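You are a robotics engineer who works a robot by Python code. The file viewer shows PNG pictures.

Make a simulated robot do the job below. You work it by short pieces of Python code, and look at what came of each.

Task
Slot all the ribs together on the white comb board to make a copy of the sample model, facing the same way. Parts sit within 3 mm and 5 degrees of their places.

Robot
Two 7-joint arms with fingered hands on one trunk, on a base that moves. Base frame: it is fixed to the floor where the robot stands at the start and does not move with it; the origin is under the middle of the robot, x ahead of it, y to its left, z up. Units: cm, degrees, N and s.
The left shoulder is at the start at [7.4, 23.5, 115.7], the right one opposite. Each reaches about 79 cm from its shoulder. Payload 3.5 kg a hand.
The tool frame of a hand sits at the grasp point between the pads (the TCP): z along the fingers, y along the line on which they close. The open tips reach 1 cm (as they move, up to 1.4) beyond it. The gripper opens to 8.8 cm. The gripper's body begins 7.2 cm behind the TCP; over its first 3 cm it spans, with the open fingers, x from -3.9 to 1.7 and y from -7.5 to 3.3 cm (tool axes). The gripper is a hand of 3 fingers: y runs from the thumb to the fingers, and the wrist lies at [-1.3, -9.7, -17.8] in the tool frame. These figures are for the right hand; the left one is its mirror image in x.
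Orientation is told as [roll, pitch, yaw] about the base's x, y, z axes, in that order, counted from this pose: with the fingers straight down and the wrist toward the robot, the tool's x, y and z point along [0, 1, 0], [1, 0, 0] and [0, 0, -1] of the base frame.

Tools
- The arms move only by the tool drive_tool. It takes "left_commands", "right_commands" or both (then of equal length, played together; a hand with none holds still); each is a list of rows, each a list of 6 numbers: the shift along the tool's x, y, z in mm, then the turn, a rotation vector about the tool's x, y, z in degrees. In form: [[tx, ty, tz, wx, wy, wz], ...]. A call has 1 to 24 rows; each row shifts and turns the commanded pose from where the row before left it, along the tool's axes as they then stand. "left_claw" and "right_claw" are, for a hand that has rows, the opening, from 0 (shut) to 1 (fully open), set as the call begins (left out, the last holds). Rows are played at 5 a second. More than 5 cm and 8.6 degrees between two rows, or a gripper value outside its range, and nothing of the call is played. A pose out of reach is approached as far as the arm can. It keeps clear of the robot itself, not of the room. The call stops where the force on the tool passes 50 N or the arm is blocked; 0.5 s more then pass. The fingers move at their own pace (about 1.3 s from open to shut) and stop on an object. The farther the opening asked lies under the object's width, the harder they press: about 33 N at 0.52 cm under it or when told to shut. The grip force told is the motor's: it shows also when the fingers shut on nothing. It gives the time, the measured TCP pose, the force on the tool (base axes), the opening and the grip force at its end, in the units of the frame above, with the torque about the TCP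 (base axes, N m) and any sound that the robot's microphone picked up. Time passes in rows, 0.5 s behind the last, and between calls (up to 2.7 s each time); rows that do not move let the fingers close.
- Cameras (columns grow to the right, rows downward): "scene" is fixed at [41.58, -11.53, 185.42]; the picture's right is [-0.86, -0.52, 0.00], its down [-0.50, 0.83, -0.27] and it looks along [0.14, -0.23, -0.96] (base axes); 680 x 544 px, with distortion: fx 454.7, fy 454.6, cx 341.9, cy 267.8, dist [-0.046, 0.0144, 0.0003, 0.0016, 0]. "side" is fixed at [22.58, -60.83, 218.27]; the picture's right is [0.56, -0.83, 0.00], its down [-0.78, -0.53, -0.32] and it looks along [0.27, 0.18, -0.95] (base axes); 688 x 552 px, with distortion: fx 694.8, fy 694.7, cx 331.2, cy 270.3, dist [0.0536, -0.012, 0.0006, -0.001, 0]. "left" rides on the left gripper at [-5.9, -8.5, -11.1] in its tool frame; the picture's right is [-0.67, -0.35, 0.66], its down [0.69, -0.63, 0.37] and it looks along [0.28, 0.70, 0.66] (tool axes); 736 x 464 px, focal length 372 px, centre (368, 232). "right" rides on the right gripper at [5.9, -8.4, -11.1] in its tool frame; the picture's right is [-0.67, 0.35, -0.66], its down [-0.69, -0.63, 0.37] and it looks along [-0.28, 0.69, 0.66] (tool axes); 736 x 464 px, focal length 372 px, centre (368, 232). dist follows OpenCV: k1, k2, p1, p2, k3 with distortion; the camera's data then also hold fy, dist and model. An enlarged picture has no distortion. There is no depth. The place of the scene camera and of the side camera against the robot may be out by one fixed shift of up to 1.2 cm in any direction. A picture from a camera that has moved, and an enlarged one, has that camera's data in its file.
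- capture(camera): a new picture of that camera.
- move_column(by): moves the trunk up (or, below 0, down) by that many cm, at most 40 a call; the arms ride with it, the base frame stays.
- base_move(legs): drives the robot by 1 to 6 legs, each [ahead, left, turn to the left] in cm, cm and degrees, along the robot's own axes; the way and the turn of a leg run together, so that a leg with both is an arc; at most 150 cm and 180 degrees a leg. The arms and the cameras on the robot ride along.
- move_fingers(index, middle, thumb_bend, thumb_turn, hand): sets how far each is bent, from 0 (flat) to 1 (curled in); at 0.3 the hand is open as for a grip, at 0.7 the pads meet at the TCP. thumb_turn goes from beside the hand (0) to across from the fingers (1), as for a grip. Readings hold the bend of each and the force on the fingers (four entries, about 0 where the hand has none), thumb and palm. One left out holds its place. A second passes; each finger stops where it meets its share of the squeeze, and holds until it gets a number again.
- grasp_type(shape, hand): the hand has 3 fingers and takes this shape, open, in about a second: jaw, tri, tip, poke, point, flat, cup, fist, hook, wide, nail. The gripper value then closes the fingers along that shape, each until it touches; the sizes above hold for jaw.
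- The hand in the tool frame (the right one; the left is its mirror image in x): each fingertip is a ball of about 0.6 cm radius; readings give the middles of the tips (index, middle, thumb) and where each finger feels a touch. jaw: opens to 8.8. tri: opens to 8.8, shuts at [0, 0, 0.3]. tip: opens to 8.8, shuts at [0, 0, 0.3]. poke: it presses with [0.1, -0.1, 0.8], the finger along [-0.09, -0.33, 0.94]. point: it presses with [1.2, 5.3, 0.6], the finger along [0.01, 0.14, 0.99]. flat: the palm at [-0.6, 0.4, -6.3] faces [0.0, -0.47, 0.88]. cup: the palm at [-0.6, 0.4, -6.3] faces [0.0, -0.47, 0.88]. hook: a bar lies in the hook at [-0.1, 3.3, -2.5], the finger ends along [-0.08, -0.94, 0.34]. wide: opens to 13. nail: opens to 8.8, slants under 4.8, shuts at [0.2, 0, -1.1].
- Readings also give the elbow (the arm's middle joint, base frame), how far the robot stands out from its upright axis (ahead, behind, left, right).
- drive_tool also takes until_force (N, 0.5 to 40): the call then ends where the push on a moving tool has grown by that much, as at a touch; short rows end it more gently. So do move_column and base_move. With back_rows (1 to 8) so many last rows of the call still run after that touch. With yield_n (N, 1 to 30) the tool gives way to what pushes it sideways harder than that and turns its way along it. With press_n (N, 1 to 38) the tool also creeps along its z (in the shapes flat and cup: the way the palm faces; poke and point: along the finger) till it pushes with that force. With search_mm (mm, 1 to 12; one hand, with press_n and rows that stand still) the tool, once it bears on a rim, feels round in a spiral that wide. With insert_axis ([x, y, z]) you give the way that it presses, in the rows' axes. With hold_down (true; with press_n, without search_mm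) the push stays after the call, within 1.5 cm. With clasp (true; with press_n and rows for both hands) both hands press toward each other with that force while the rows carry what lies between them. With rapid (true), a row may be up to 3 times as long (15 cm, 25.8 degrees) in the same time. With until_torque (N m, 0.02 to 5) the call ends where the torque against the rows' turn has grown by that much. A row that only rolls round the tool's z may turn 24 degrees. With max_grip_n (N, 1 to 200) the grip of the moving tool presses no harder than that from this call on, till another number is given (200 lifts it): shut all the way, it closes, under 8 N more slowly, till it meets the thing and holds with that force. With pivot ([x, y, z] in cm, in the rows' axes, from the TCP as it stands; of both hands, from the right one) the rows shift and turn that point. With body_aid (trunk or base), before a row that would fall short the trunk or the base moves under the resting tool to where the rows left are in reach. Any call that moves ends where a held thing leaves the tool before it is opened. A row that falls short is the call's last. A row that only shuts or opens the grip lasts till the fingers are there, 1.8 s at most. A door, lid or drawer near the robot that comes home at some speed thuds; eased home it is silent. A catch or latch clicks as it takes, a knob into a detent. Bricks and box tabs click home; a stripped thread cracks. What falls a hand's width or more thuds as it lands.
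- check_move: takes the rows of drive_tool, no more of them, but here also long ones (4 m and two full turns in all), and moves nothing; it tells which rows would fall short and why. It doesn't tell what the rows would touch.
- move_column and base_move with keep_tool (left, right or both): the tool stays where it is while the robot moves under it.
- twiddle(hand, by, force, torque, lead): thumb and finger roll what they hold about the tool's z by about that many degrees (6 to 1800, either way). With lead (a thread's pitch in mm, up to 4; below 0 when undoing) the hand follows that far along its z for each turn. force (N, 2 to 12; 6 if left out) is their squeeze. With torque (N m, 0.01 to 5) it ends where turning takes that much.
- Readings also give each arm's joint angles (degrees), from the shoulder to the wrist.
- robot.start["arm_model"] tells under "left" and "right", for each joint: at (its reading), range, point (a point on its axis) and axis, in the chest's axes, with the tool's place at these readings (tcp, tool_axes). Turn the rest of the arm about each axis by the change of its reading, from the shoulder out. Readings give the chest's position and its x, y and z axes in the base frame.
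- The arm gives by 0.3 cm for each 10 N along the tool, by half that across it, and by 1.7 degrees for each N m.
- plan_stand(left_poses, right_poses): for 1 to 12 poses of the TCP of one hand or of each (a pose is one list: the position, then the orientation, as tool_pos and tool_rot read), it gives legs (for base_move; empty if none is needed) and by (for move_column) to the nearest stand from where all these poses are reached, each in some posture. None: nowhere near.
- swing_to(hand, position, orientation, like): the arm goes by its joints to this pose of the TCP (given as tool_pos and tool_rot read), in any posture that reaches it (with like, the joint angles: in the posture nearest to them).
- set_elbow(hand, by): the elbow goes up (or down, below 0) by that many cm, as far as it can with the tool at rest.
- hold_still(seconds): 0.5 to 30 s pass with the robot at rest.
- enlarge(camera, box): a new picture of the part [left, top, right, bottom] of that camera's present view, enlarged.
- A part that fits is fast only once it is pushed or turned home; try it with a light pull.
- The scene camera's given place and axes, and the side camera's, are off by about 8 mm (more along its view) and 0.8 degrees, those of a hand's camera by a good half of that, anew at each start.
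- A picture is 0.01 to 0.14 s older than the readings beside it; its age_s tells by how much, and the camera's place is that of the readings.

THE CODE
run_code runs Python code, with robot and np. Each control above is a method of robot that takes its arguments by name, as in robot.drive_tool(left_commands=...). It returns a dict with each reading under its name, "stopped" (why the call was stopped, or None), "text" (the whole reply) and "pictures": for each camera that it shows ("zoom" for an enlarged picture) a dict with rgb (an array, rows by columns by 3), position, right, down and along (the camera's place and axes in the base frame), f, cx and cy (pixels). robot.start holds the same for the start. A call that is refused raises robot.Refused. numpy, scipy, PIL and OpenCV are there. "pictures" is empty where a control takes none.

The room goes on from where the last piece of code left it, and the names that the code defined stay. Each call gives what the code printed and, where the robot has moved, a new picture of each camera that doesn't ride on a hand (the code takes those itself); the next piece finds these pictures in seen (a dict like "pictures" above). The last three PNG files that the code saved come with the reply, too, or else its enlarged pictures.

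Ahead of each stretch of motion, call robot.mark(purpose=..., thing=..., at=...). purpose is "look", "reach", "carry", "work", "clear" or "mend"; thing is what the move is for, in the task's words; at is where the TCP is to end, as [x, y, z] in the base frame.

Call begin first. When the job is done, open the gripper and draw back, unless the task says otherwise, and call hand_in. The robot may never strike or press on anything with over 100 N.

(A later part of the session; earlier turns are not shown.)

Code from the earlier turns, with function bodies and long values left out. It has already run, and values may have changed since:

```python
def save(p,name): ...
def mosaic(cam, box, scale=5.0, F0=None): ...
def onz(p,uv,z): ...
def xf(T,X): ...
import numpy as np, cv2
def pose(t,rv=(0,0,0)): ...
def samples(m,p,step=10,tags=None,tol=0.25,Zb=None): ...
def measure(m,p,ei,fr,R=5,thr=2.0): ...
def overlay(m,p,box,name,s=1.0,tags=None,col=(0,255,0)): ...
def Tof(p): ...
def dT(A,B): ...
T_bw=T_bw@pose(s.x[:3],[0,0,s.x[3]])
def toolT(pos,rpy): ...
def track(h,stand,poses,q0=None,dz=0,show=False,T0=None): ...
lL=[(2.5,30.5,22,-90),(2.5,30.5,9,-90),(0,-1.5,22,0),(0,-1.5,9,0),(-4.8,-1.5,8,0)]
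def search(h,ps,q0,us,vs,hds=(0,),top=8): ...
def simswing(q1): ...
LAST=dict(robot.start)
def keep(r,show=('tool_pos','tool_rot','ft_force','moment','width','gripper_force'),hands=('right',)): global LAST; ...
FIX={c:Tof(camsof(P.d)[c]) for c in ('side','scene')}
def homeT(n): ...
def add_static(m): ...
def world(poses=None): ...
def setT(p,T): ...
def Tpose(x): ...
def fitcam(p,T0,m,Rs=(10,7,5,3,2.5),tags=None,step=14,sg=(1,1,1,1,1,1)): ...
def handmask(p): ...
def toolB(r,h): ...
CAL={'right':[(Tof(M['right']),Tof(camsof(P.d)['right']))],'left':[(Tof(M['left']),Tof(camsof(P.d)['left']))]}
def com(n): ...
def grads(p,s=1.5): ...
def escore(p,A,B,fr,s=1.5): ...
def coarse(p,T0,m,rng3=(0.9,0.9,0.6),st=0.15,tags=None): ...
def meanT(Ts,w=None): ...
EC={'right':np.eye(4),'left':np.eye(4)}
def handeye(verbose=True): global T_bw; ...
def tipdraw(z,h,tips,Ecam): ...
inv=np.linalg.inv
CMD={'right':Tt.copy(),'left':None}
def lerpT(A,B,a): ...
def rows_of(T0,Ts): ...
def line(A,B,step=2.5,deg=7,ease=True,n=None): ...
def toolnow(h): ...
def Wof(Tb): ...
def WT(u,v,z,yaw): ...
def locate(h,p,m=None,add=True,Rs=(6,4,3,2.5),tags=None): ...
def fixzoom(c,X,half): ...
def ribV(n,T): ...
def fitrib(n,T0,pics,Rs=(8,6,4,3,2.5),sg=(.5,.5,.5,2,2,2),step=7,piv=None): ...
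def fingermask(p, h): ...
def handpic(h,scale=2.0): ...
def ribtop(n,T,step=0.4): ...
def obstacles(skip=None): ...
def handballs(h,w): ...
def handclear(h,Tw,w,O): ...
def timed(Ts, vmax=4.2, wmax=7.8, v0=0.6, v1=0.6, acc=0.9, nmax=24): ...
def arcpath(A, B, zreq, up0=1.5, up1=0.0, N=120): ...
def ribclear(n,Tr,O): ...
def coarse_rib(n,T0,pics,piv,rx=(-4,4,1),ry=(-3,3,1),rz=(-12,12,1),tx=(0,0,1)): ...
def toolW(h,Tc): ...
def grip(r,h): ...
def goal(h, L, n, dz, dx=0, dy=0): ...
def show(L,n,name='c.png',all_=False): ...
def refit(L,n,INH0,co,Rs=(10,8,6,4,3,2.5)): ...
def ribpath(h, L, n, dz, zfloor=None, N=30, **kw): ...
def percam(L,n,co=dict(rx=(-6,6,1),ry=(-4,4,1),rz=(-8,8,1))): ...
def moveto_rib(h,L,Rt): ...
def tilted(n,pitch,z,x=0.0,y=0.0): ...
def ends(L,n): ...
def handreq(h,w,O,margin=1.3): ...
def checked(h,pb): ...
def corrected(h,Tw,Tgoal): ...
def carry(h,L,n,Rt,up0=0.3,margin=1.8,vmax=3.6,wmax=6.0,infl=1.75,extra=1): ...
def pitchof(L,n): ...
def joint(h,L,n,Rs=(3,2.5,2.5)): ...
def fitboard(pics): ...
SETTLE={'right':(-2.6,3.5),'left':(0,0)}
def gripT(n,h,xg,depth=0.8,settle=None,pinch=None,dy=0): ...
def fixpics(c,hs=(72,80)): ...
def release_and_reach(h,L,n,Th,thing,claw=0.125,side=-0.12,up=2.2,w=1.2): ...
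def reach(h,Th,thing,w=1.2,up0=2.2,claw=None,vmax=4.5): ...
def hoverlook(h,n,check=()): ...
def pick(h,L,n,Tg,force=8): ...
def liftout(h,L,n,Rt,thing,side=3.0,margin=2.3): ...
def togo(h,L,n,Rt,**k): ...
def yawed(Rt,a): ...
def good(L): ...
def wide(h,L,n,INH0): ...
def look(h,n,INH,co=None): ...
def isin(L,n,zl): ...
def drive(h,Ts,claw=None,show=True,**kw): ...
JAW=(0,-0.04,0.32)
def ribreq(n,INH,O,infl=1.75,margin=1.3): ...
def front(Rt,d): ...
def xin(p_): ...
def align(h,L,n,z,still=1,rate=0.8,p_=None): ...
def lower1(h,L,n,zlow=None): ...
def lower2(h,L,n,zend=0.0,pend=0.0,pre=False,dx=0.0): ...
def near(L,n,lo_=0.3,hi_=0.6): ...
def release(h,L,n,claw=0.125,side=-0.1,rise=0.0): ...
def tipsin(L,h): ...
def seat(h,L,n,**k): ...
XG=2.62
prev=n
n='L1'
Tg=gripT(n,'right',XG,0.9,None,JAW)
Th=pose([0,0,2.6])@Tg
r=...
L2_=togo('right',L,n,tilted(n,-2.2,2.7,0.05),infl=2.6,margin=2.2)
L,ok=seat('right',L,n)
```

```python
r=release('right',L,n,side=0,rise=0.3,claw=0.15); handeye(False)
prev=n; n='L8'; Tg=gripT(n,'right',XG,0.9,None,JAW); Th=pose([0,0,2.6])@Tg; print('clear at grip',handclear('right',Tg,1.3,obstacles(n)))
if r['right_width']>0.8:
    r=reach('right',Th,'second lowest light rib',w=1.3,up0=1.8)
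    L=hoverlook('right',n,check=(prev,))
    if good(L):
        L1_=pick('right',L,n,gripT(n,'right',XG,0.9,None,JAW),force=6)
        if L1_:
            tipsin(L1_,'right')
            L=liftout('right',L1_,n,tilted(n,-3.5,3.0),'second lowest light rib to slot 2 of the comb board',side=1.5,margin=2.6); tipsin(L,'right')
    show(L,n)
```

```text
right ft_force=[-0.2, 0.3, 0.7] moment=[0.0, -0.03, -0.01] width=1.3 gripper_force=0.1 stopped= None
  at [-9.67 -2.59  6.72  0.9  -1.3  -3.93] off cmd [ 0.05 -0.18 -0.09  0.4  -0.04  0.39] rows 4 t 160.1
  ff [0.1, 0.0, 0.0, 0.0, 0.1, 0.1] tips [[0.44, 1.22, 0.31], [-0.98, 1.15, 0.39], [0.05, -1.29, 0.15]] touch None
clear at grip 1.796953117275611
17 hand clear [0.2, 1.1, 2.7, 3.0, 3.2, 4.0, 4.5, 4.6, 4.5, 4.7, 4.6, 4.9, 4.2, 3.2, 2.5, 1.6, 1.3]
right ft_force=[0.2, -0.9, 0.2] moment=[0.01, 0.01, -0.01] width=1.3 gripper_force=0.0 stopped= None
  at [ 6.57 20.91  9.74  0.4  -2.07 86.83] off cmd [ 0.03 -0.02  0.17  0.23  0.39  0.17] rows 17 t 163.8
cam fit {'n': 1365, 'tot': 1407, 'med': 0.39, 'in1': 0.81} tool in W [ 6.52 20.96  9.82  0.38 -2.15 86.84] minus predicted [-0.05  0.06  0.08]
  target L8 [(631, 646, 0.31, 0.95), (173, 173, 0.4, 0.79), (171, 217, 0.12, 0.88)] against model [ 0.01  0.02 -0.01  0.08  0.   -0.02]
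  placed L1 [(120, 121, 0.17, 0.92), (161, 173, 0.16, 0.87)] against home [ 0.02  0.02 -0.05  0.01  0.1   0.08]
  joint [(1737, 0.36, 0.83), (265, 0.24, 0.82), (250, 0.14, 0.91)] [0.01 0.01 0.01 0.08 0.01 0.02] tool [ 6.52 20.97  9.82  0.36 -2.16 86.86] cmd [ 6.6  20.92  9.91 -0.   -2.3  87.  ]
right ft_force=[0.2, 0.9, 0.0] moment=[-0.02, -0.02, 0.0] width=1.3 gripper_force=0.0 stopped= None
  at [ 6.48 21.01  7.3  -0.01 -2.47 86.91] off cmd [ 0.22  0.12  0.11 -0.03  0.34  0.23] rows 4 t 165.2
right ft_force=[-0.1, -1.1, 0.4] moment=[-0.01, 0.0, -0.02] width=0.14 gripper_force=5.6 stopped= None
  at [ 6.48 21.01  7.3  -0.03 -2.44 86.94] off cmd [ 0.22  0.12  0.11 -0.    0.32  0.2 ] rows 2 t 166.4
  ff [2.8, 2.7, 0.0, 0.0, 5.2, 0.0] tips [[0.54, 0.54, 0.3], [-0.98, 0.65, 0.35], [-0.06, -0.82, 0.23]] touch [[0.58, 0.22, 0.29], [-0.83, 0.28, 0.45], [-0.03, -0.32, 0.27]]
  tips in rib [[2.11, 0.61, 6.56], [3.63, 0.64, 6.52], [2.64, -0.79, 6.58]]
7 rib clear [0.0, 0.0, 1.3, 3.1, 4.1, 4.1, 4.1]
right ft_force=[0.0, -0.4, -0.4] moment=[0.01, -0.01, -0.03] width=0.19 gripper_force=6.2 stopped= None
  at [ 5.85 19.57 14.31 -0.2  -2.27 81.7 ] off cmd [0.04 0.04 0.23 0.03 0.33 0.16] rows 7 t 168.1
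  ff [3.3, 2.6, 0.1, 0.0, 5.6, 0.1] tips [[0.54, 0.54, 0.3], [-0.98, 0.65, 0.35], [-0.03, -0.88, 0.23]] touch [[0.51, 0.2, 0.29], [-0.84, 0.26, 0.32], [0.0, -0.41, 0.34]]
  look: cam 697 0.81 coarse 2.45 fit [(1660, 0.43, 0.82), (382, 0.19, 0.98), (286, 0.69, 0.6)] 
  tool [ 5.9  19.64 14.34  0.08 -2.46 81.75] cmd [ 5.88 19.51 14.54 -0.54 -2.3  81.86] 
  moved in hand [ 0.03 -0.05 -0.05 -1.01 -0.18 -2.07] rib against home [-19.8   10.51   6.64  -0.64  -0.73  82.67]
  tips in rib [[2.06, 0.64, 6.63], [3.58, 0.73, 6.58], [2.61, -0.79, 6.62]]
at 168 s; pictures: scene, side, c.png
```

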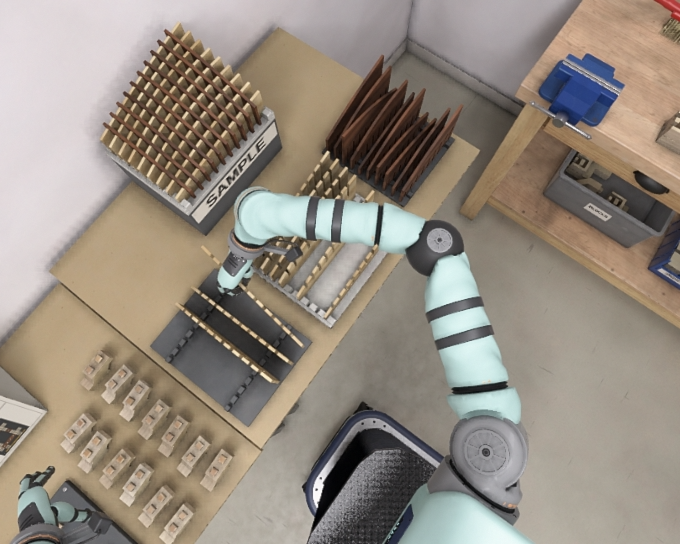

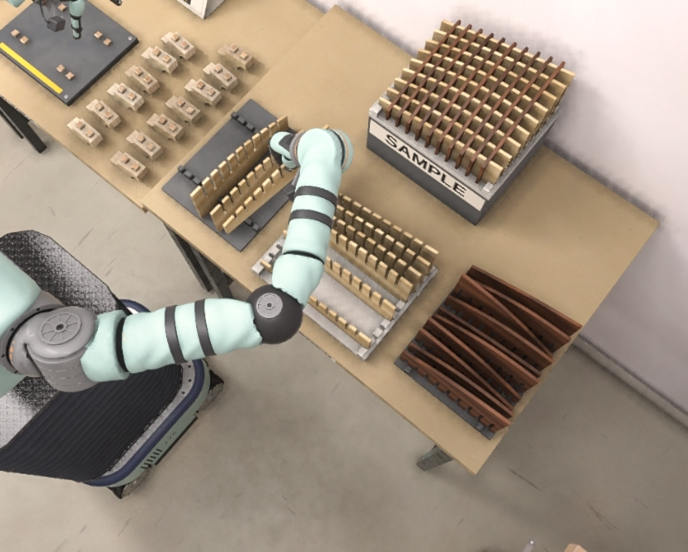

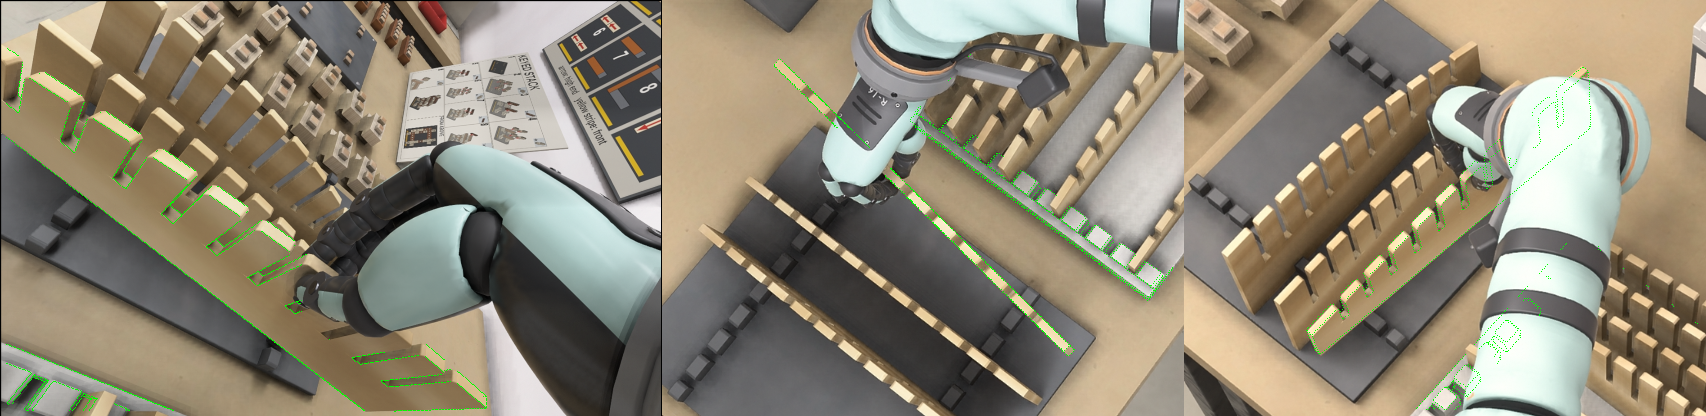

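```python
L2_=togo('right',L,n,front(tilted(n,-2.2,2.7,0.05),-0.3),infl=2.4,margin=2.2); ok=False
if L2_:
    L=L2_; tipsin(L,'right'); e=ends(L,n)
    if good(L) and e[:,2].min()>1.85:
        if not near(L,n,0.25,0.35): L=align('right',L,n,2.2,rate=0.6)
        L,ok=seat('right',L,n)
print(ok); show(L,n)
```

```text
20 rib clear [3.6, 3.6, 3.3, 3.3, 3.4, 3.5, 3.4, 3.4, 3.3, 3.3, 3.3, 3.3, 4.0, 3.1, 2.4, 3.0, 2.2, 2.0, 1.2, 0.9] hand clear 2.5
right ft_force=[0.7, 0.2, -0.4] moment=[-0.02, 0.0, 0.03] width=0.22 gripper_force=6.3 stopped= None
  at [-7.32 -2.24 11.2  -2.5  -2.81 -0.51] off cmd [ 0.11 -0.37 -0.    0.38  0.12 -0.2 ] rows 22 t 172.6
  ff [3.4, 2.5, 0.1, 0.0, 5.5, 0.0] tips [[0.54, 0.54, 0.3], [-0.98, 0.65, 0.35], [-0.05, -0.78, 0.23]] touch [[0.54, 0.2, 0.29], [-0.79, 0.12, 0.32], [-0.02, -0.42, 0.25]]
  look: cam 1889 0.78 coarse 2.50 fit [(3554, 0.45, 0.81), (301, 0.21, 0.87), (329, 0.22, 0.88)] 
  tool [-7.15 -2.29 11.16 -2.53 -2.84 -0.52] cmd [-6.96 -2.36 11.22 -2.61 -3.2  -0.69] 
  moved in hand [ 0.    0.01 -0.02 -0.74 -1.94  0.13] rib against home [ 0.26 -0.19  3.26 -1.27 -4.66  0.39]
  ends against home (along, across, up): [[0.31, -0.29, 2.14], [0.22, -0.08, 4.38]]
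  tips in rib [[2.06, 0.63, 6.68], [3.58, 0.72, 6.58], [2.63, -0.7, 6.63]]
  ends against home (along, across, up): [[0.31, -0.29, 2.14], [0.22, -0.08, 4.38]]
right ft_force=[0.2, -0.5, -1.0] moment=[-0.03, 0.0, 0.0] width=0.22 gripper_force=5.7 stopped= None
  at [-7.06 -2.09 11.25 -2.45 -3.9  -0.99] off cmd [ 0.05 -0.12  0.02  0.59  0.14 -0.06] rows 4 t 173.5
  ff [3.5, 2.6, 0.1, 0.0, 5.4, 0.1] tips [[0.54, 0.54, 0.3], [-0.98, 0.65, 0.35], [-0.05, -0.78, 0.23]] touch [[0.46, 0.21, 0.27], [-0.77, 0.17, 0.32], [-0.02, -0.39, 0.31]]
  look: cam 1878 0.79 coarse 2.43 fit [(3507, 0.42, 0.79), (289, 0.2, 0.87), (322, 0.24, 0.91)] 
  tool [-7.1  -2.08 11.22 -2.54 -3.85 -1.  ] cmd [-6.95 -2.14 11.29 -2.59 -4.49 -1.03] 
  moved in hand [-0.    0.   -0.01 -0.32 -0.26  0.14] rib against home [ 0.08 -0.04  3.3  -0.61 -4.95 -0.  ]
  ends against home (along, across, up): [[0.13, -0.04, 2.11], [0.03, -0.03, 4.49]]
  ends against home (along, across, up): [[0.13, -0.04, 2.11], [0.03, -0.03, 4.49]]
right ft_force=[0.0, -0.4, -0.5] moment=[0.03, -0.01, 0.0] width=0.22 gripper_force=6.1 stopped= None
  at [-7.17 -2.02  9.37 -2.59 -4.37 -0.92] off cmd [ 0.08 -0.18 -0.06  0.72  0.   -0.11] rows 9 t 175.7
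  ff [3.5, 2.6, 0.0, 0.0, 5.4, 0.0] tips [[0.54, 0.54, 0.3], [-0.98, 0.65, 0.35], [-0.05, -0.78, 0.23]] touch [[0.52, 0.23, 0.31], [-0.78, 0.26, 0.26], [0.02, -0.39, 0.35]]
  look: cam 1871 0.77 coarse 2.61 fit [(3394, 0.43, 0.8), (287, 0.25, 0.9), (325, 0.33, 0.9)] 
  tool [-7.14 -2.01  9.29 -2.63 -4.49 -1.  ] cmd [-6.99 -2.11  9.33 -2.58 -5.1  -1.  ] 
  moved in hand [-0.   -0.    0.02 -0.02 -0.19 -0.03] rib against home [ 0.04  0.    1.37  0.02 -5.24 -0.07]
  ends against home (along, across, up): [[0.1, 0.02, 0.11], [-0.02, -0.01, 2.63]]
  ends against home (along, across, up): [[0.1, 0.02, 0.11], [-0.02, -0.01, 2.63]]
right ft_force=[-0.3, -0.3, 1.4] moment=[0.01, 0.0, -0.01] width=0.22 gripper_force=5.7 stopped= None
  at [-7.12 -2.67  7.58  2.49 -4.85 -1.43] off cmd [ 0.02 -0.15  0.15  0.12 -0.19  0.04] rows 12 t 178.5
  ff [3.6, 2.8, 0.1, 0.0, 6.0, 0.0] tips [[0.54, 0.54, 0.3], [-0.98, 0.65, 0.35], [-0.05, -0.78, 0.23]] touch [[0.52, 0.28, 0.35], [-0.9, 0.19, 0.22], [-0.1, -0.39, 0.3]]
  look: cam 1832 0.78 coarse 2.61 fit [(3298, 0.44, 0.78), (273, 0.28, 0.87), (306, 0.18, 0.89)] 
  tool [-7.1  -2.63  7.67  2.54 -4.95 -1.43] cmd [-6.98 -2.7   7.74  2.68 -4.97 -1.39] 
  moved in hand [ 0.01  0.01  0.02 -0.84  0.11  0.09] rib against home [ 0.02  0.02 -0.01 -0.26  0.01 -0.01]
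  ends against home (along, across, up): [[0.02, 0.03, -0.01], [0.02, 0.02, -0.01]]
  ends against home (along, across, up): [[0.02, 0.03, -0.01], [0.02, 0.02, -0.01]]
True
at 178 s; pictures: scene, side, c.png
```

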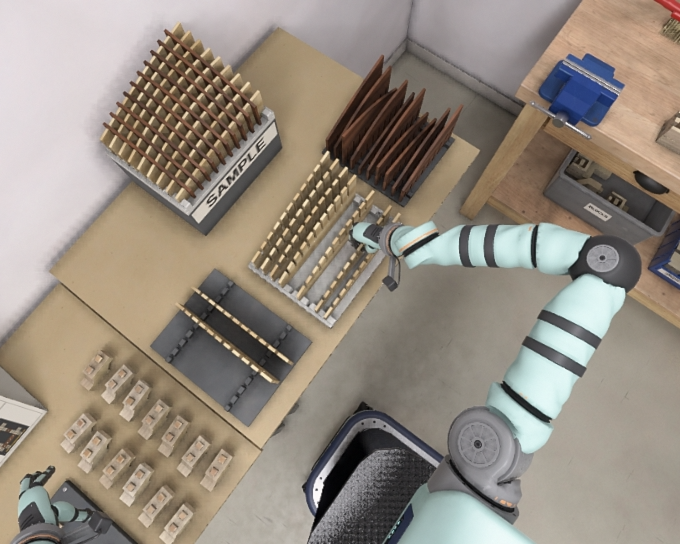

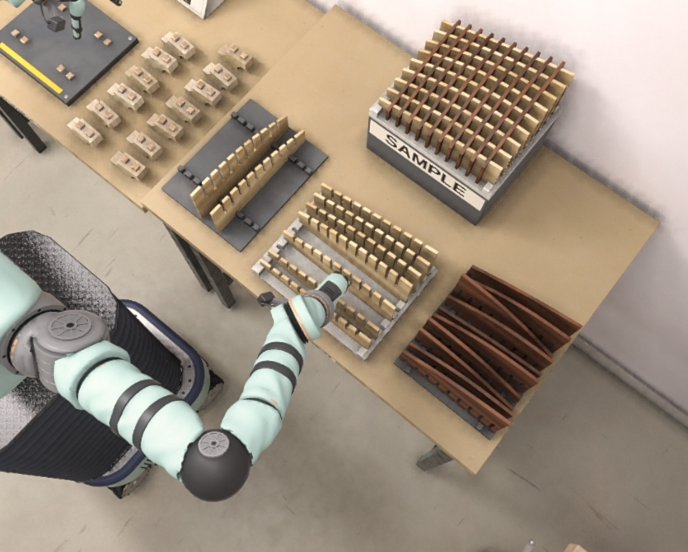

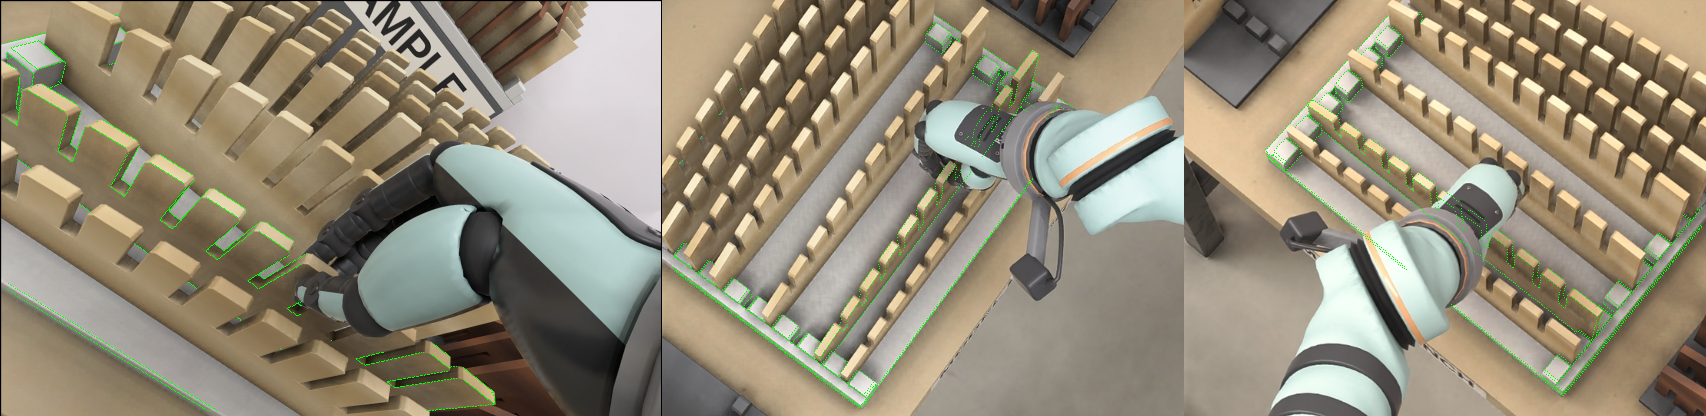

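```python
r=release('right',L,n,side=0,rise=0.3,claw=0.15)
if r['right_width']>0.8:
    A=inv(T_bw)@CMD['right']; B=toolT([-6.5,-1.0,21],[0,0,0]); O=obstacles()
    path=timed(arcpath(A,B,lambda T:-99,up0=5),vmax=3.5); print([round(float(handclear('right',T,1.3,O)),1) for T in path])
    robot.mark(purpose='clear',thing='placed rib',at=list((T_bw@B)[:3,3].round(1)))
    r=drive('right',[T_bw@T for T in path])
ps=setT(dict(robot.start['pictures']['scene']),FIX['scene'])
def undist(p,uv):
    Km=np.array([[p['f'],0,p['cx']],[0,p['f'],p['cy']],[0,0,1]]); return cv2.undistortPoints(np.array([[uv]],float),Km,np.array(p['dist']),P=Km)[0,0]
zf=-T_bw[2,3]
print('floor corner',onz(ps,undist(ps,(407,50)),zf).round(),'bench leg foot',onz(ps,undist(ps,(468,218)),zf).round(),'table leg',onz(ps,undist(ps,(410,255)),zf).round())
for z in (0,5): print(z,'workbench corner',onz(ps,undist(ps,(517,95)),z).round(),'edge',onz(ps,undist(ps,(675,195)),z).round(),'vise',onz(ps,undist(ps,(580,90)),z+12).round())
print(LAST['stands out'],LAST['robot x, y, heading'],xf(inv(T_bw),LAST['right_elbow']).round())
```

```text
right ft_force=[0.4, 0.3, 0.5] moment=[0.04, -0.01, 0.01] width=1.35 gripper_force=0.1 stopped= None
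  at [-7.21 -2.54  7.99  2.7  -4.87 -1.39] off cmd [ 0.15 -0.23  0.04  0.1   0.02  0.  ] rows 4 t 180.5
  ff [0.0, 0.1, 0.1, 0.1, 0.0, 0.0] tips [[0.5, 1.16, 0.36], [-0.84, 1.31, 0.28], [0.0, -1.4, 0.34]] touch None
[0.1, 0.8, 2.6, 4.2, 6.5, 8.4, 9.5, 10.0]
right ft_force=[0.2, -0.5, -0.6] moment=[-0.02, -0.03, 0.04] width=1.36 gripper_force=0.0 stopped= None
  at [-6.6  -0.89 21.02 -0.07  0.18 -0.02] off cmd [ 0.11 -0.1  -0.02  0.18 -0.07  0.02] rows 8 t 182.4
floor corner [  49. -126.  -84.] bench leg foot [-22. -68. -84.] table leg [-11. -39. -84.]
0 workbench corner [-14. -63.   0.] edge [-60. -62.   0.] vise [-26. -63.  12.]
5 workbench corner [-15. -59.   5.] edge [-58. -57.   5.] vise [-26. -58.  17.]
[60.1, 24.1, 51.1, 59.4] [13.69, 8.79, -5.4] [-44. -11.  41.]
at 182 s; pictures: scene, side
```

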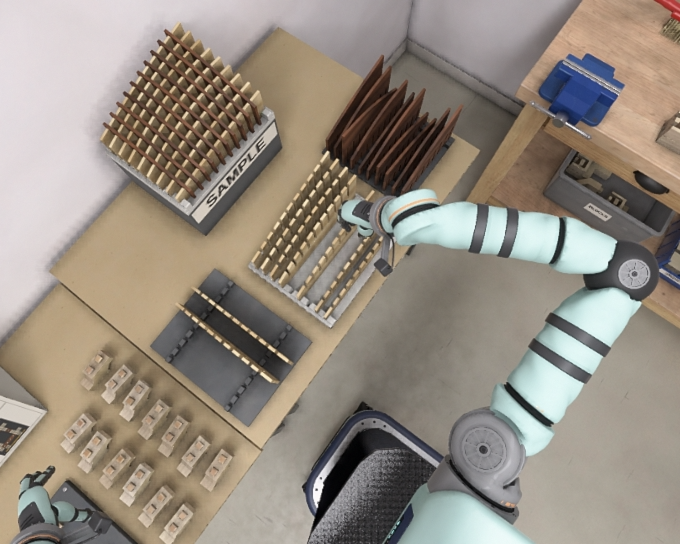

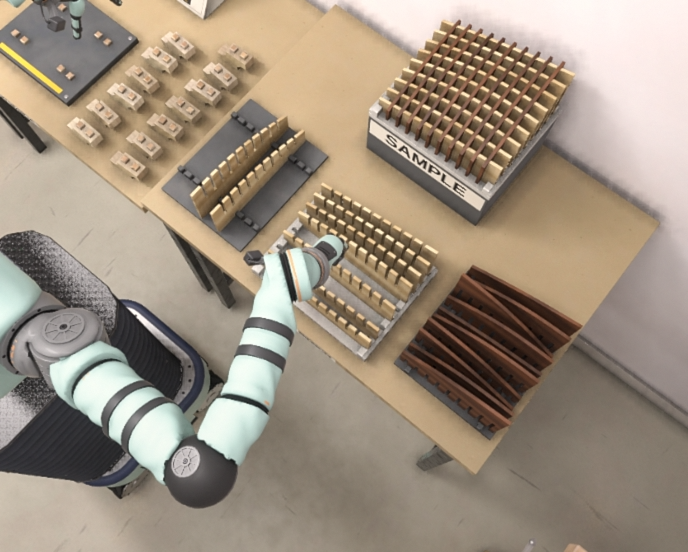

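```python
qnow=LAST['right_joint angles']
rD=[(14.8,-32,26,0),(14.8,-32,11,0),(1.3,-10.8,26,90),(1.3,-10.8,13,90),(1.3,10.8,22,90),(1.3,10.8,9,90),(-6.8,-32,26,0),(-6.8,-32,11,0),(5,-32,7,0)]
for st in ((-51,10,0),(-51,4,0)):
    track('right',st,rD,qnow,show=True); track('left',st,lL,show=True)
```

```text
right (14.8, -32, 26, 0) [ 90.  71. -61.  59. 108. -80.  32.] err 0.00 sv 6.2 margin 56 elbow [-23. -35.  37.]
right (14.8, -32, 11, 0) [ 73.  69. -62.  65.  97. -60.  31.] err 0.00 sv 5.9 margin 63 elbow [-23. -36.  30.]
right (1.3, -10.8, 26, 90) [  80.   62.  -41.   81.  151. -111.  -13.] err 0.00 sv 7.7 margin 13 elbow [-21. -33.  32.]
right (1.3, -10.8, 13, 90) [  61.   56.  -34.   86.  135. -102.  -22.] err 0.00 sv 8.3 margin 29 elbow [-22. -33.  23.]
right (1.3, 10.8, 22, 90) [  85.   32.  -42.   78.  125. -100.    1.] err 0.00 sv 8.3 margin 39 elbow [-14. -19.  28.]
right (1.3, 10.8, 9, 90) [ 70.  28. -42.  80. 110. -92.  -9.] err 0.00 sv 8.4 margin 51 elbow [-16. -19.  20.]
right (-6.8, -32, 26, 0) [ 38. 122. -26. 114. 121. -58.  40.] err 0.00 sv 4.4 margin 25 elbow [-44. -40.  45.]
right (-6.8, -32, 11, 0) [ 29. 111. -37. 120.  84. -41.  55.] err 0.00 sv 4.8 margin 24 elbow [-41. -42.  40.]
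right (5, -32, 7, 0) [ 44.  79. -38.  93.  84. -62.  45.] err 0.00 sv 6.9 margin 51 elbow [-32. -41.  27.]
left (2.5, 30.5, 22, -90) [  71.   53.  -28.   80.  143. -118.   -9.] err 0.00 sv 8.1 margin 21 elbow [-19.  51.  27.]
left (2.5, 30.5, 9, -90) [  56.   47.  -26.   81.  127. -109.  -22.] err 0.00 sv 8.5 margin 37 elbow [-22.  51.  19.]
left (0, -1.5, 22, 0) [ 105.   17.  -66.   81.   97. -116.  122.] err 0.00 sv 9.5 margin 40 elbow [-14.  28.  36.]
left (0, -1.5, 9, 0) [  94.   13.  -75.   82.   80. -104.  122.] err 0.00 sv 9.5 margin 36 elbow [-14.  28.  28.]
left (-4.8, -1.5, 8, 0) [  95.   14.  -80.   92.   84. -108.  134.] err 0.00 sv 9.4 margin 37 elbow [-14.  28.  29.]
right (14.8, -32, 26, 0) [ 91.  69. -62.  67. 105. -82.  44.] err 0.00 sv 7.0 margin 59 elbow [-22. -40.  37.]
right (14.8, -32, 11, 0) [ 75.  67. -64.  73.  90. -62.  44.] err 0.00 sv 6.4 margin 71 elbow [-22. -41.  30.]
right (1.3, -10.8, 26, 90) [  84.   56.  -44.   83.  146. -105.   -9.] err 0.00 sv 8.1 margin 18 elbow [-19. -36.  32.]
right (1.3, -10.8, 13, 90) [ 66.  51. -39.  87. 130. -97. -17.] err 0.00 sv 8.6 margin 34 elbow [-20. -37.  24.]
right (1.3, 10.8, 22, 90) [ 89.  24. -45.  71. 121. -97.   1.] err 0.00 sv 7.7 margin 43 elbow [-13. -20.  29.]
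right (1.3, 10.8, 9, 90) [ 75.  20. -46.  72. 107. -88.  -9.] err 0.00 sv 7.8 margin 43 elbow [-15. -21.  21.]
right (-6.8, -32, 26, 0) [ 48. 109. -23. 122. 113. -76.  62.] err 0.00 sv 3.8 margin 22 elbow [-41. -48.  41.]
right (-6.8, -32, 11, 0) [ 32. 102. -33. 127.  79. -58.  71.] err 0.00 sv 5.7 margin 17 elbow [-39. -49.  36.]
right (5, -32, 7, 0) [ 47.  74. -38. 100.  78. -70.  58.] err 0.00 sv 7.8 margin 44 elbow [-30. -46.  25.]
left (2.5, 30.5, 22, -90) [  69.   59.  -27.   75.  149. -122.  -14.] err 0.00 sv 7.4 margin 15 elbow [-21.  48.  28.]
left (2.5, 30.5, 9, -90) [  54.   52.  -23.   77.  132. -113.  -28.] err 0.00 sv 8.0 margin 32 elbow [-23.  47.  20.]
left (0, -1.5, 22, 0) [ 103.   28.  -67.   94.   99. -115.  123.] err 0.00 sv 9.9 margin 49 elbow [-14.  28.  36.]
left (0, -1.5, 9, 0) [  91.   25.  -76.   95.   80. -104.  123.] err 0.00 sv 9.4 margin 48 elbow [-13.  28.  29.]
left (-4.8, -1.5, 8, 0) [  92.   25.  -80.  104.   83. -109.  135.] err 0.00 sv 8.8 margin 37 elbow [-13.  28.  29.]
at 182 s; pictures: none, as the robot has not moved
```

```python
robot.mark(purpose='reach',thing='taller of the two reversed light ribs',at=list(xf(T_bw,[1.9,30.5,12.5]).round(1)))
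Rel=inv(pose([13.69,8.79,0],[0,0,-5.4]))@CMD['right']
r=keep(robot.base_move(legs=[[0.0,-36.0,0.0]]),hands=('right','left')); print(r['robot x, y, heading'],r['clock'])
for h in ('left','right'): CMD[h]=toolnow(h); print(h,Wof(CMD[h]))
x,y,a=r['robot x, y, heading']; print(Wof(pose([x,y,0],[0,0,a])@Rel))
p=mosaic('left',[0,0,736,464],2.0); p['mask']=handmask(p); m=world()
T0=inv(T_bw)@Tof(p)@EC['left']; T1,o=coarse(p,T0,m,(1.05,1.05,1.05)); print(o.round(2))
T,inf=fitcam(p,T1,m,Rs=(8,6,4,3,2.5)); print(inf,dT(T0,T).round(2))
CAL['left'].append((Tof(p),T)); handeye()
overlay(m,setT(p,T),np.array([0,0,1472,928]),'c.png',0.6);
```

```text
right tool_pos=[50.78, -73.16, 105.37] tool_rot=[0.1, 0.2, -5.7] ft_force=[0.1, -0.3, 0.8] moment=[0.04, 0.0, 0.01] width=1.36 gripper_force=0.1 stopped= None
left tool_pos=[65.49, -12.36, 110.87] tool_rot=[0.1, 0.1, -5.3] ft_force=[0.3, 0.1, 0.4] moment=[0.03, -0.02, 0.0] width=8.77 gripper_force=0.1 stopped= None
[10.1, -27.21, -5.6] 185.1
left [ 2.36 25.06 26.36  0.09  0.28  0.16]
right [ -6.52 -37.03  20.97   0.05   0.19  -0.2 ]
[ -6.74 -37.33  20.99  -0.     0.    -0.2 ]
[[ 2.57  0.    0.    0.  ]
 [ 2.56  0.    0.   -0.15]
 [ 2.48 -0.15  0.    0.3 ]]
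{'n': 1003, 'tot': 1038, 'med': 0.32, 'in1': 0.87} [-0.06  0.09  0.    0.09  0.09  0.03]
[[ 0.52 -0.01 -0.21 -0.01 -0.03 -0.12]
 [ 0.11 -0.17  0.12 -0.39  0.01 -0.18]
 [ 0.05 -0.52  1.06 -0.12  0.16 -0.09]] cost 203.7
  right [ 0.01 -0.09 -0.03  0.04  0.06 -0.01]
  right [ 0.09  0.03  0.03  0.25 -0.06  0.21]
  right [ 0.05 -0.05  0.16 -0.    0.04 -0.  ]
  right [-0.05  0.02 -0.01 -0.07  0.01 -0.07]
  right [-0.1   0.01  0.07 -0.    0.14  0.05]
  right [ 0.03 -0.05 -0.06  0.08  0.03  0.06]
  left [ 0.03 -0.05  0.   -0.06 -0.04 -0.02]
  left [-0.03  0.04  0.    0.05  0.05  0.02]
at 185 s; pictures: scene, side, c.png
```

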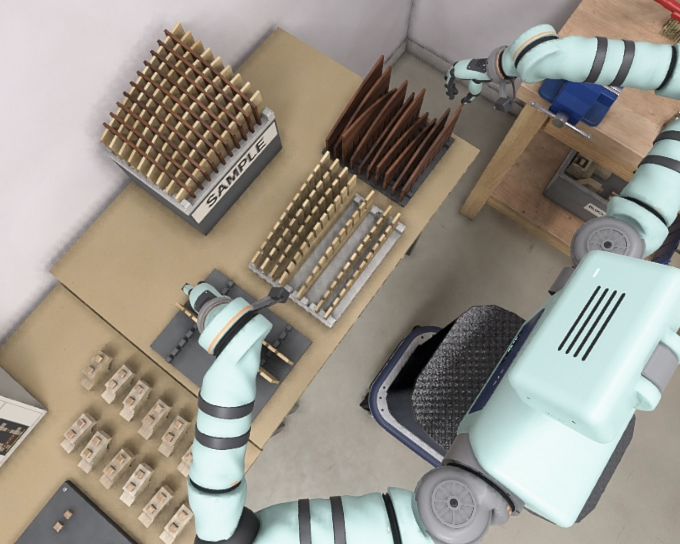

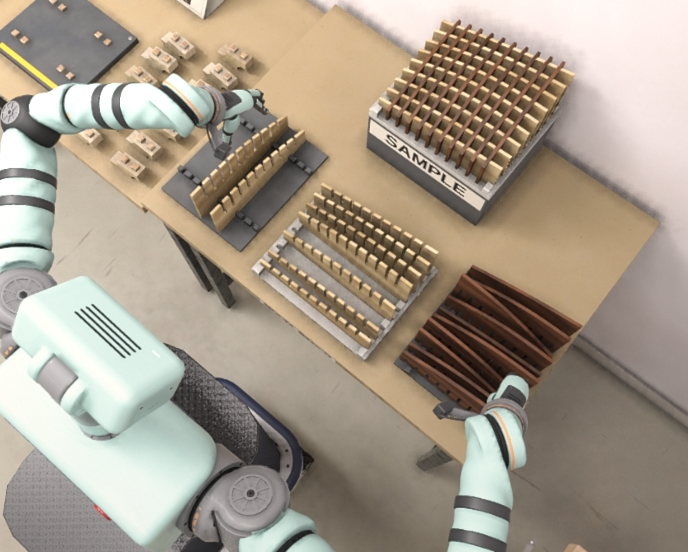

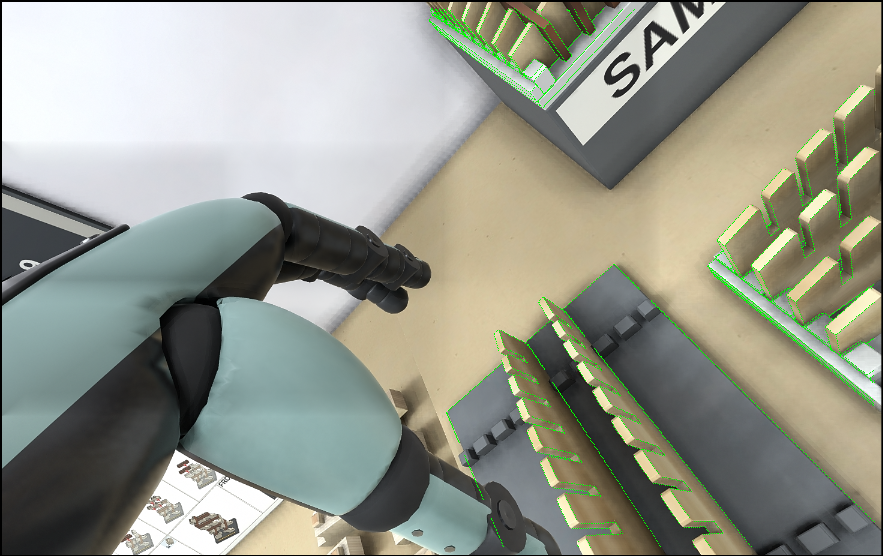

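```python
SETTLE['left']=(-2.3,-3.0); XGL=-2.18
n='L4'; Tg=gripT(n,'left',XGL,0.8,None,JAW); Th=pose([0,0,2.8])@Tg; print('clear at grip',handclear('left',Tg,1.3,obstacles(n)))
r=reach('left',Th,'taller of the two reversed light ribs',w=3,up0=-1.0,claw=0.16)
if r:
    grip(r,'left'); L=hoverlook('left',n,check=('L8',)); show(L,n)
    z=robot.enlarge(camera='left',box=[290,230,450,370])['pictures']['zoom']
    save((255*(tipdraw(z,'left',LAST['left_fingertips'],EC['left'])/255.)**0.65).astype(np.uint8),'c2.png')
```

```text
clear at grip 2.6783165582896578
16 hand clear [15.0, 14.5, 13.7, 12.7, 11.4, 10.2, 8.9, 7.8, 6.6, 5.5, 4.4, 3.4, 2.7, 2.3, 2.0, 2.0]
left ft_force=[0.6, -0.2, 0.1] moment=[0.02, 0.03, 0.02] width=1.38 gripper_force=0.0 stopped= None
  at [  1.67  30.75  13.38   0.18  -2.39 -86.77] off cmd [-0.12 -0.28 -0.25 -0.09  0.19 -0.23] rows 16 t 189.2
  ff [0.1, 0.0, 0.0, 0.0, 0.0, 0.1] tips [[-0.47, 1.26, 0.43], [0.91, 1.27, 0.28], [-0.05, -1.4, 0.32]] touch None
cam fit {'n': 3362, 'tot': 3403, 'med': 0.37, 'in1': 0.82} tool in W [  1.71  30.58  13.27   0.18  -2.33 -86.7 ] minus predicted [ 0.04 -0.18 -0.11]
  target L4 [(718, 723, 0.15, 0.97), (183, 185, 0.35, 0.73), (311, 318, 0.22, 0.91)] against model [ 0.   -0.   -0.01 -0.03 -0.02  0.01]
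  placed L8 [(206, 207, 0.19, 0.92), (214, 215, 0.14, 0.97)] against home [ 0.02  0.03 -0.05 -0.02 -0.08  0.  ]
  joint [(4251, 0.33, 0.84), (265, 0.45, 0.8), (451, 0.24, 0.92)] [ 0.01  0.01 -0.03 -0.02 -0.06 -0.  ] tool [  1.72  30.6   13.25   0.21  -2.36 -86.71] cmd [  1.81  30.47  13.14  -0.    -2.3  -87.  ]
at 189 s; pictures: scene, side, c.png, c2.png
```

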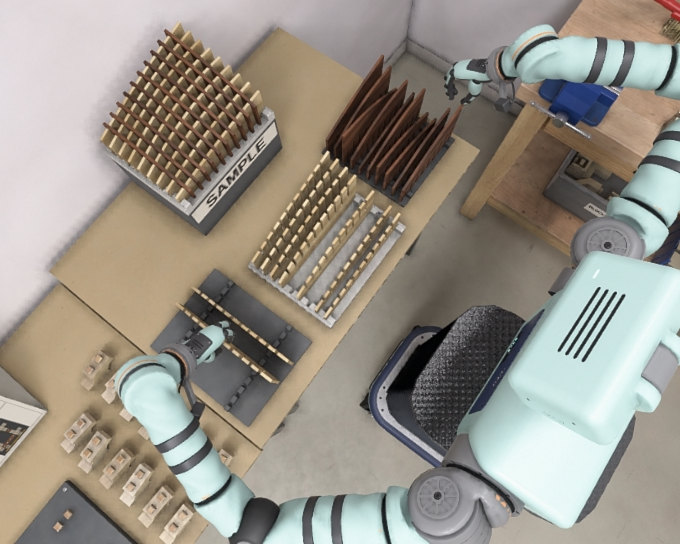

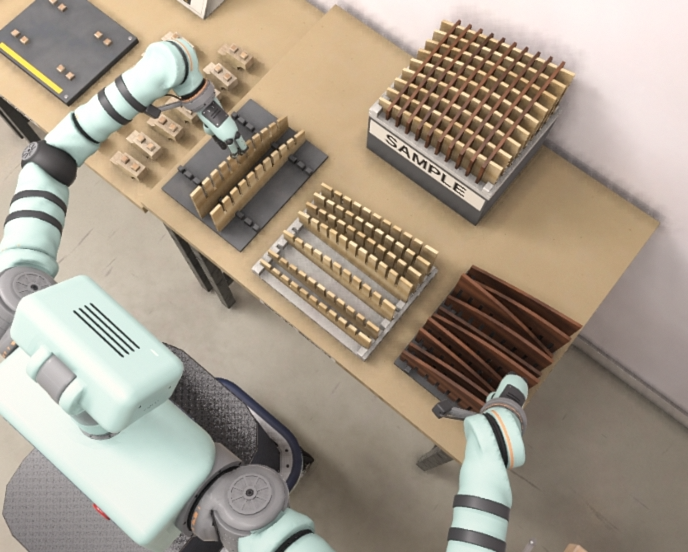

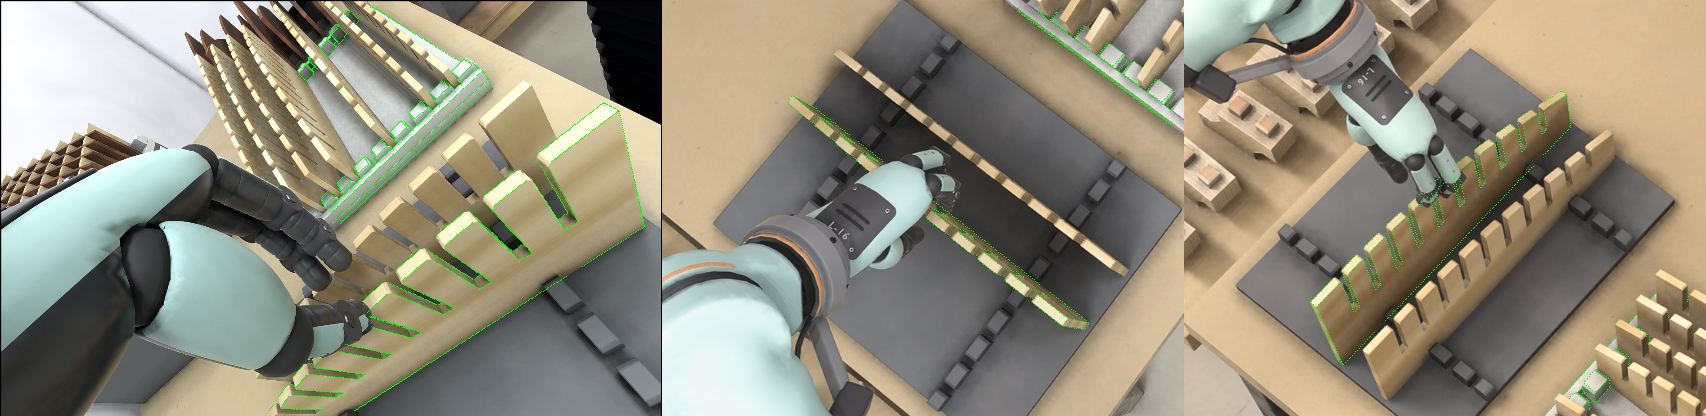

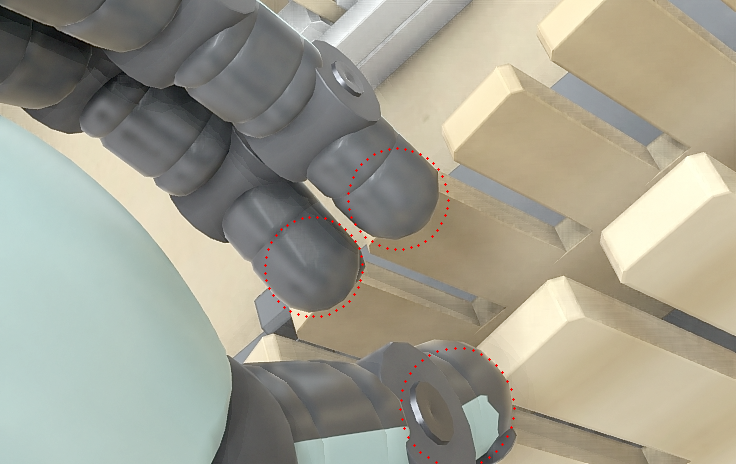

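```python
L1_=pick('left',L,n,gripT(n,'left',XGL,0.85,None,JAW),force=6)
if L1_:
    tipsin(L1_,'left')
    L=liftout('left',L1_,n,tilted(n,2,3.0),'reversed light rib to slot 5 of the comb board',side=1.5,margin=2.6); tipsin(L,'left'); show(L,n)
```

```text
left ft_force=[-0.6, 0.8, 0.6] moment=[-0.01, -0.03, 0.03] width=1.38 gripper_force=0.1 stopped= None
  at [  1.83  30.64  10.33   0.13  -2.39 -87.24] off cmd [-0.06 -0.29 -0.2  -0.15  0.34 -0.06] rows 4 t 190.8
left ft_force=[0.8, 0.1, 0.4] moment=[-0.01, 0.02, 0.03] width=0.0 gripper_force=6.0 stopped= None
  at [  1.83  30.65  10.36   0.13  -2.39 -87.19] off cmd [-0.06 -0.29 -0.23 -0.15  0.34 -0.11] rows 2 t 192.1
  ff [6.8, 0.5, 0.0, 0.0, 7.2, 0.0] tips [[-0.52, 0.42, 0.37], [0.86, 0.48, 0.38], [-0.01, -1.01, 0.33]] touch [[-0.48, -0.06, 0.36], [0.65, 0.08, 0.28], [0.02, -0.51, 0.29]]
  tips in rib [[-2.68, -0.49, 9.47], [-1.29, -0.48, 9.46], [-2.24, 0.97, 9.45]]
8 rib clear [0.0, 0.2, 1.8, 3.6, 3.1, 2.5, 2.5, 2.8]
left ft_force=[0.4, -0.5, 0.0] moment=[0.03, -0.01, 0.0] width=0.0 gripper_force=6.3 stopped= None
  at [  1.52  29.01  21.52  -0.36  -2.52 -82.87] off cmd [-0.28 -0.23 -0.11 -0.2  -0.06 -0.09] rows 8 t 194.1
  ff [5.8, 1.6, 0.1, 0.0, 7.2, 0.1] tips [[-0.51, 0.3, 0.4], [0.9, 0.62, 0.3], [0.09, -1.07, 0.31]] touch [[-0.39, -0.01, 0.44], [1.05, 0.32, 0.32], [0.04, -0.46, 0.25]]
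  look: cam 1916 0.76 coarse 1.39 fit [(3564, 0.41, 0.77), (312, 0.74, 0.61), (460, 0.66, 0.66)] 
  tool [  1.69  28.86  21.37  -0.22  -2.71 -82.91] cmd [  1.83  28.81  21.42  -0.29  -2.31 -82.97] 
  moved in hand [ 0.06  0.14  0.34  2.04  3.83 -7.95] rib against home [ 29.17  -3.26  10.96   4.4    1.95 -93.85]
  tips in rib [[-2.63, -0.6, 9.07], [-1.2, -0.64, 9.28], [-2.3, 0.86, 9.08]]
at 194 s; pictures: scene, side, c.png
```

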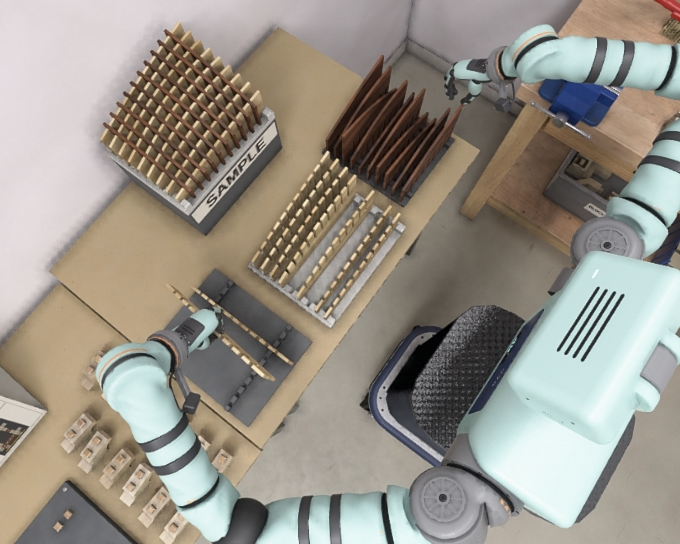

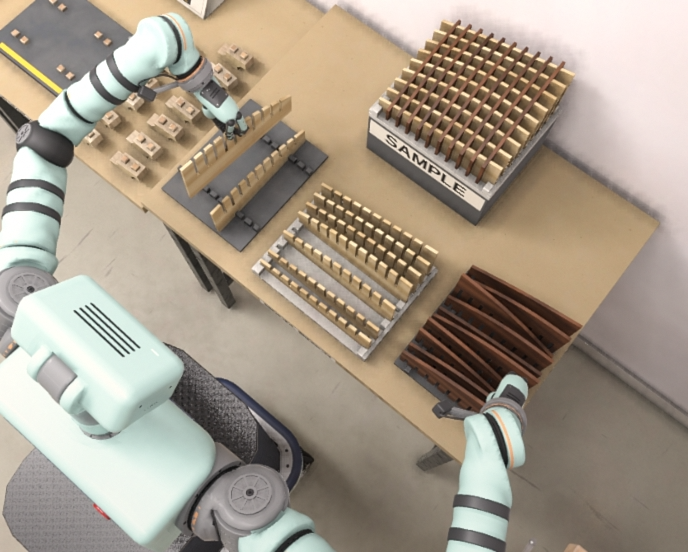

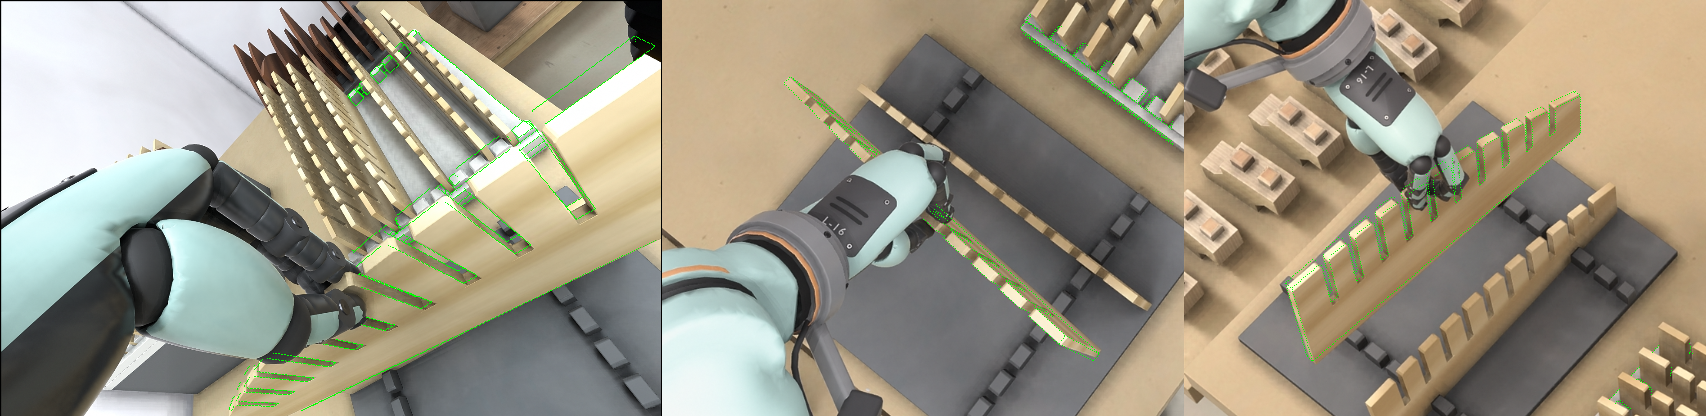

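```python
def ribq(L,n):
    m=world({n:L['Tr']}); out=[]
    for q in L['pics']:
        ei,fr=samples(m,q,8,lambda t:t==n)
        if len(ei)<5: out.append(0); continue
        o=measure(m,q,ei,fr,3); out.append(round(float((np.abs(o['off'])<1.2).sum()/len(ei)),2))
    return out
def good(L):
    if 'q' not in L or L.get('qT') is not L['Tr']: L['q']=ribq(L,n); L['qT']=L['Tr']; print('  quality',L['q'])
    return L['q'][0]>0.66 and max(L['q'][1:])>0.55
print(ribq(L,n)); L=wide('left',L,n,L1_['INH']); good(L); tipsin(L,'left'); Ts=percam(L,n,dict(rx=(-2,2,1),ry=(-2,2,1),rz=(-3,3,1))); show(L,n)
```

```text
[0.56, 0.6, 0.62]
  wide: 1.60 [(3550, 0.43, 0.76), (316, 0.73, 0.63), (468, 0.64, 0.67)] moved in hand [ 0.06  0.14  0.33  2.02  3.79 -7.9 ] rib against home [ 29.17  -3.27  10.93   4.29   1.93 -93.81]
  quality [0.53, 0.61, 0.62]
  tips in rib [[-2.63, -0.59, 9.08], [-1.2, -0.63, 9.29], [-2.31, 0.87, 9.09]]
[(711, 848, 0.54, 0.77)] [ 29.18  -3.32  11.09   4.02   1.49 -94.03]
[(223, 224, 0.15, 0.92)] [ 29.01  -3.36  10.81   2.64   2.17 -93.53]
[(352, 365, 0.15, 0.96)] [ 29.09  -3.32  10.79   3.18   1.71 -93.44]
at 194 s; pictures: c.png
```

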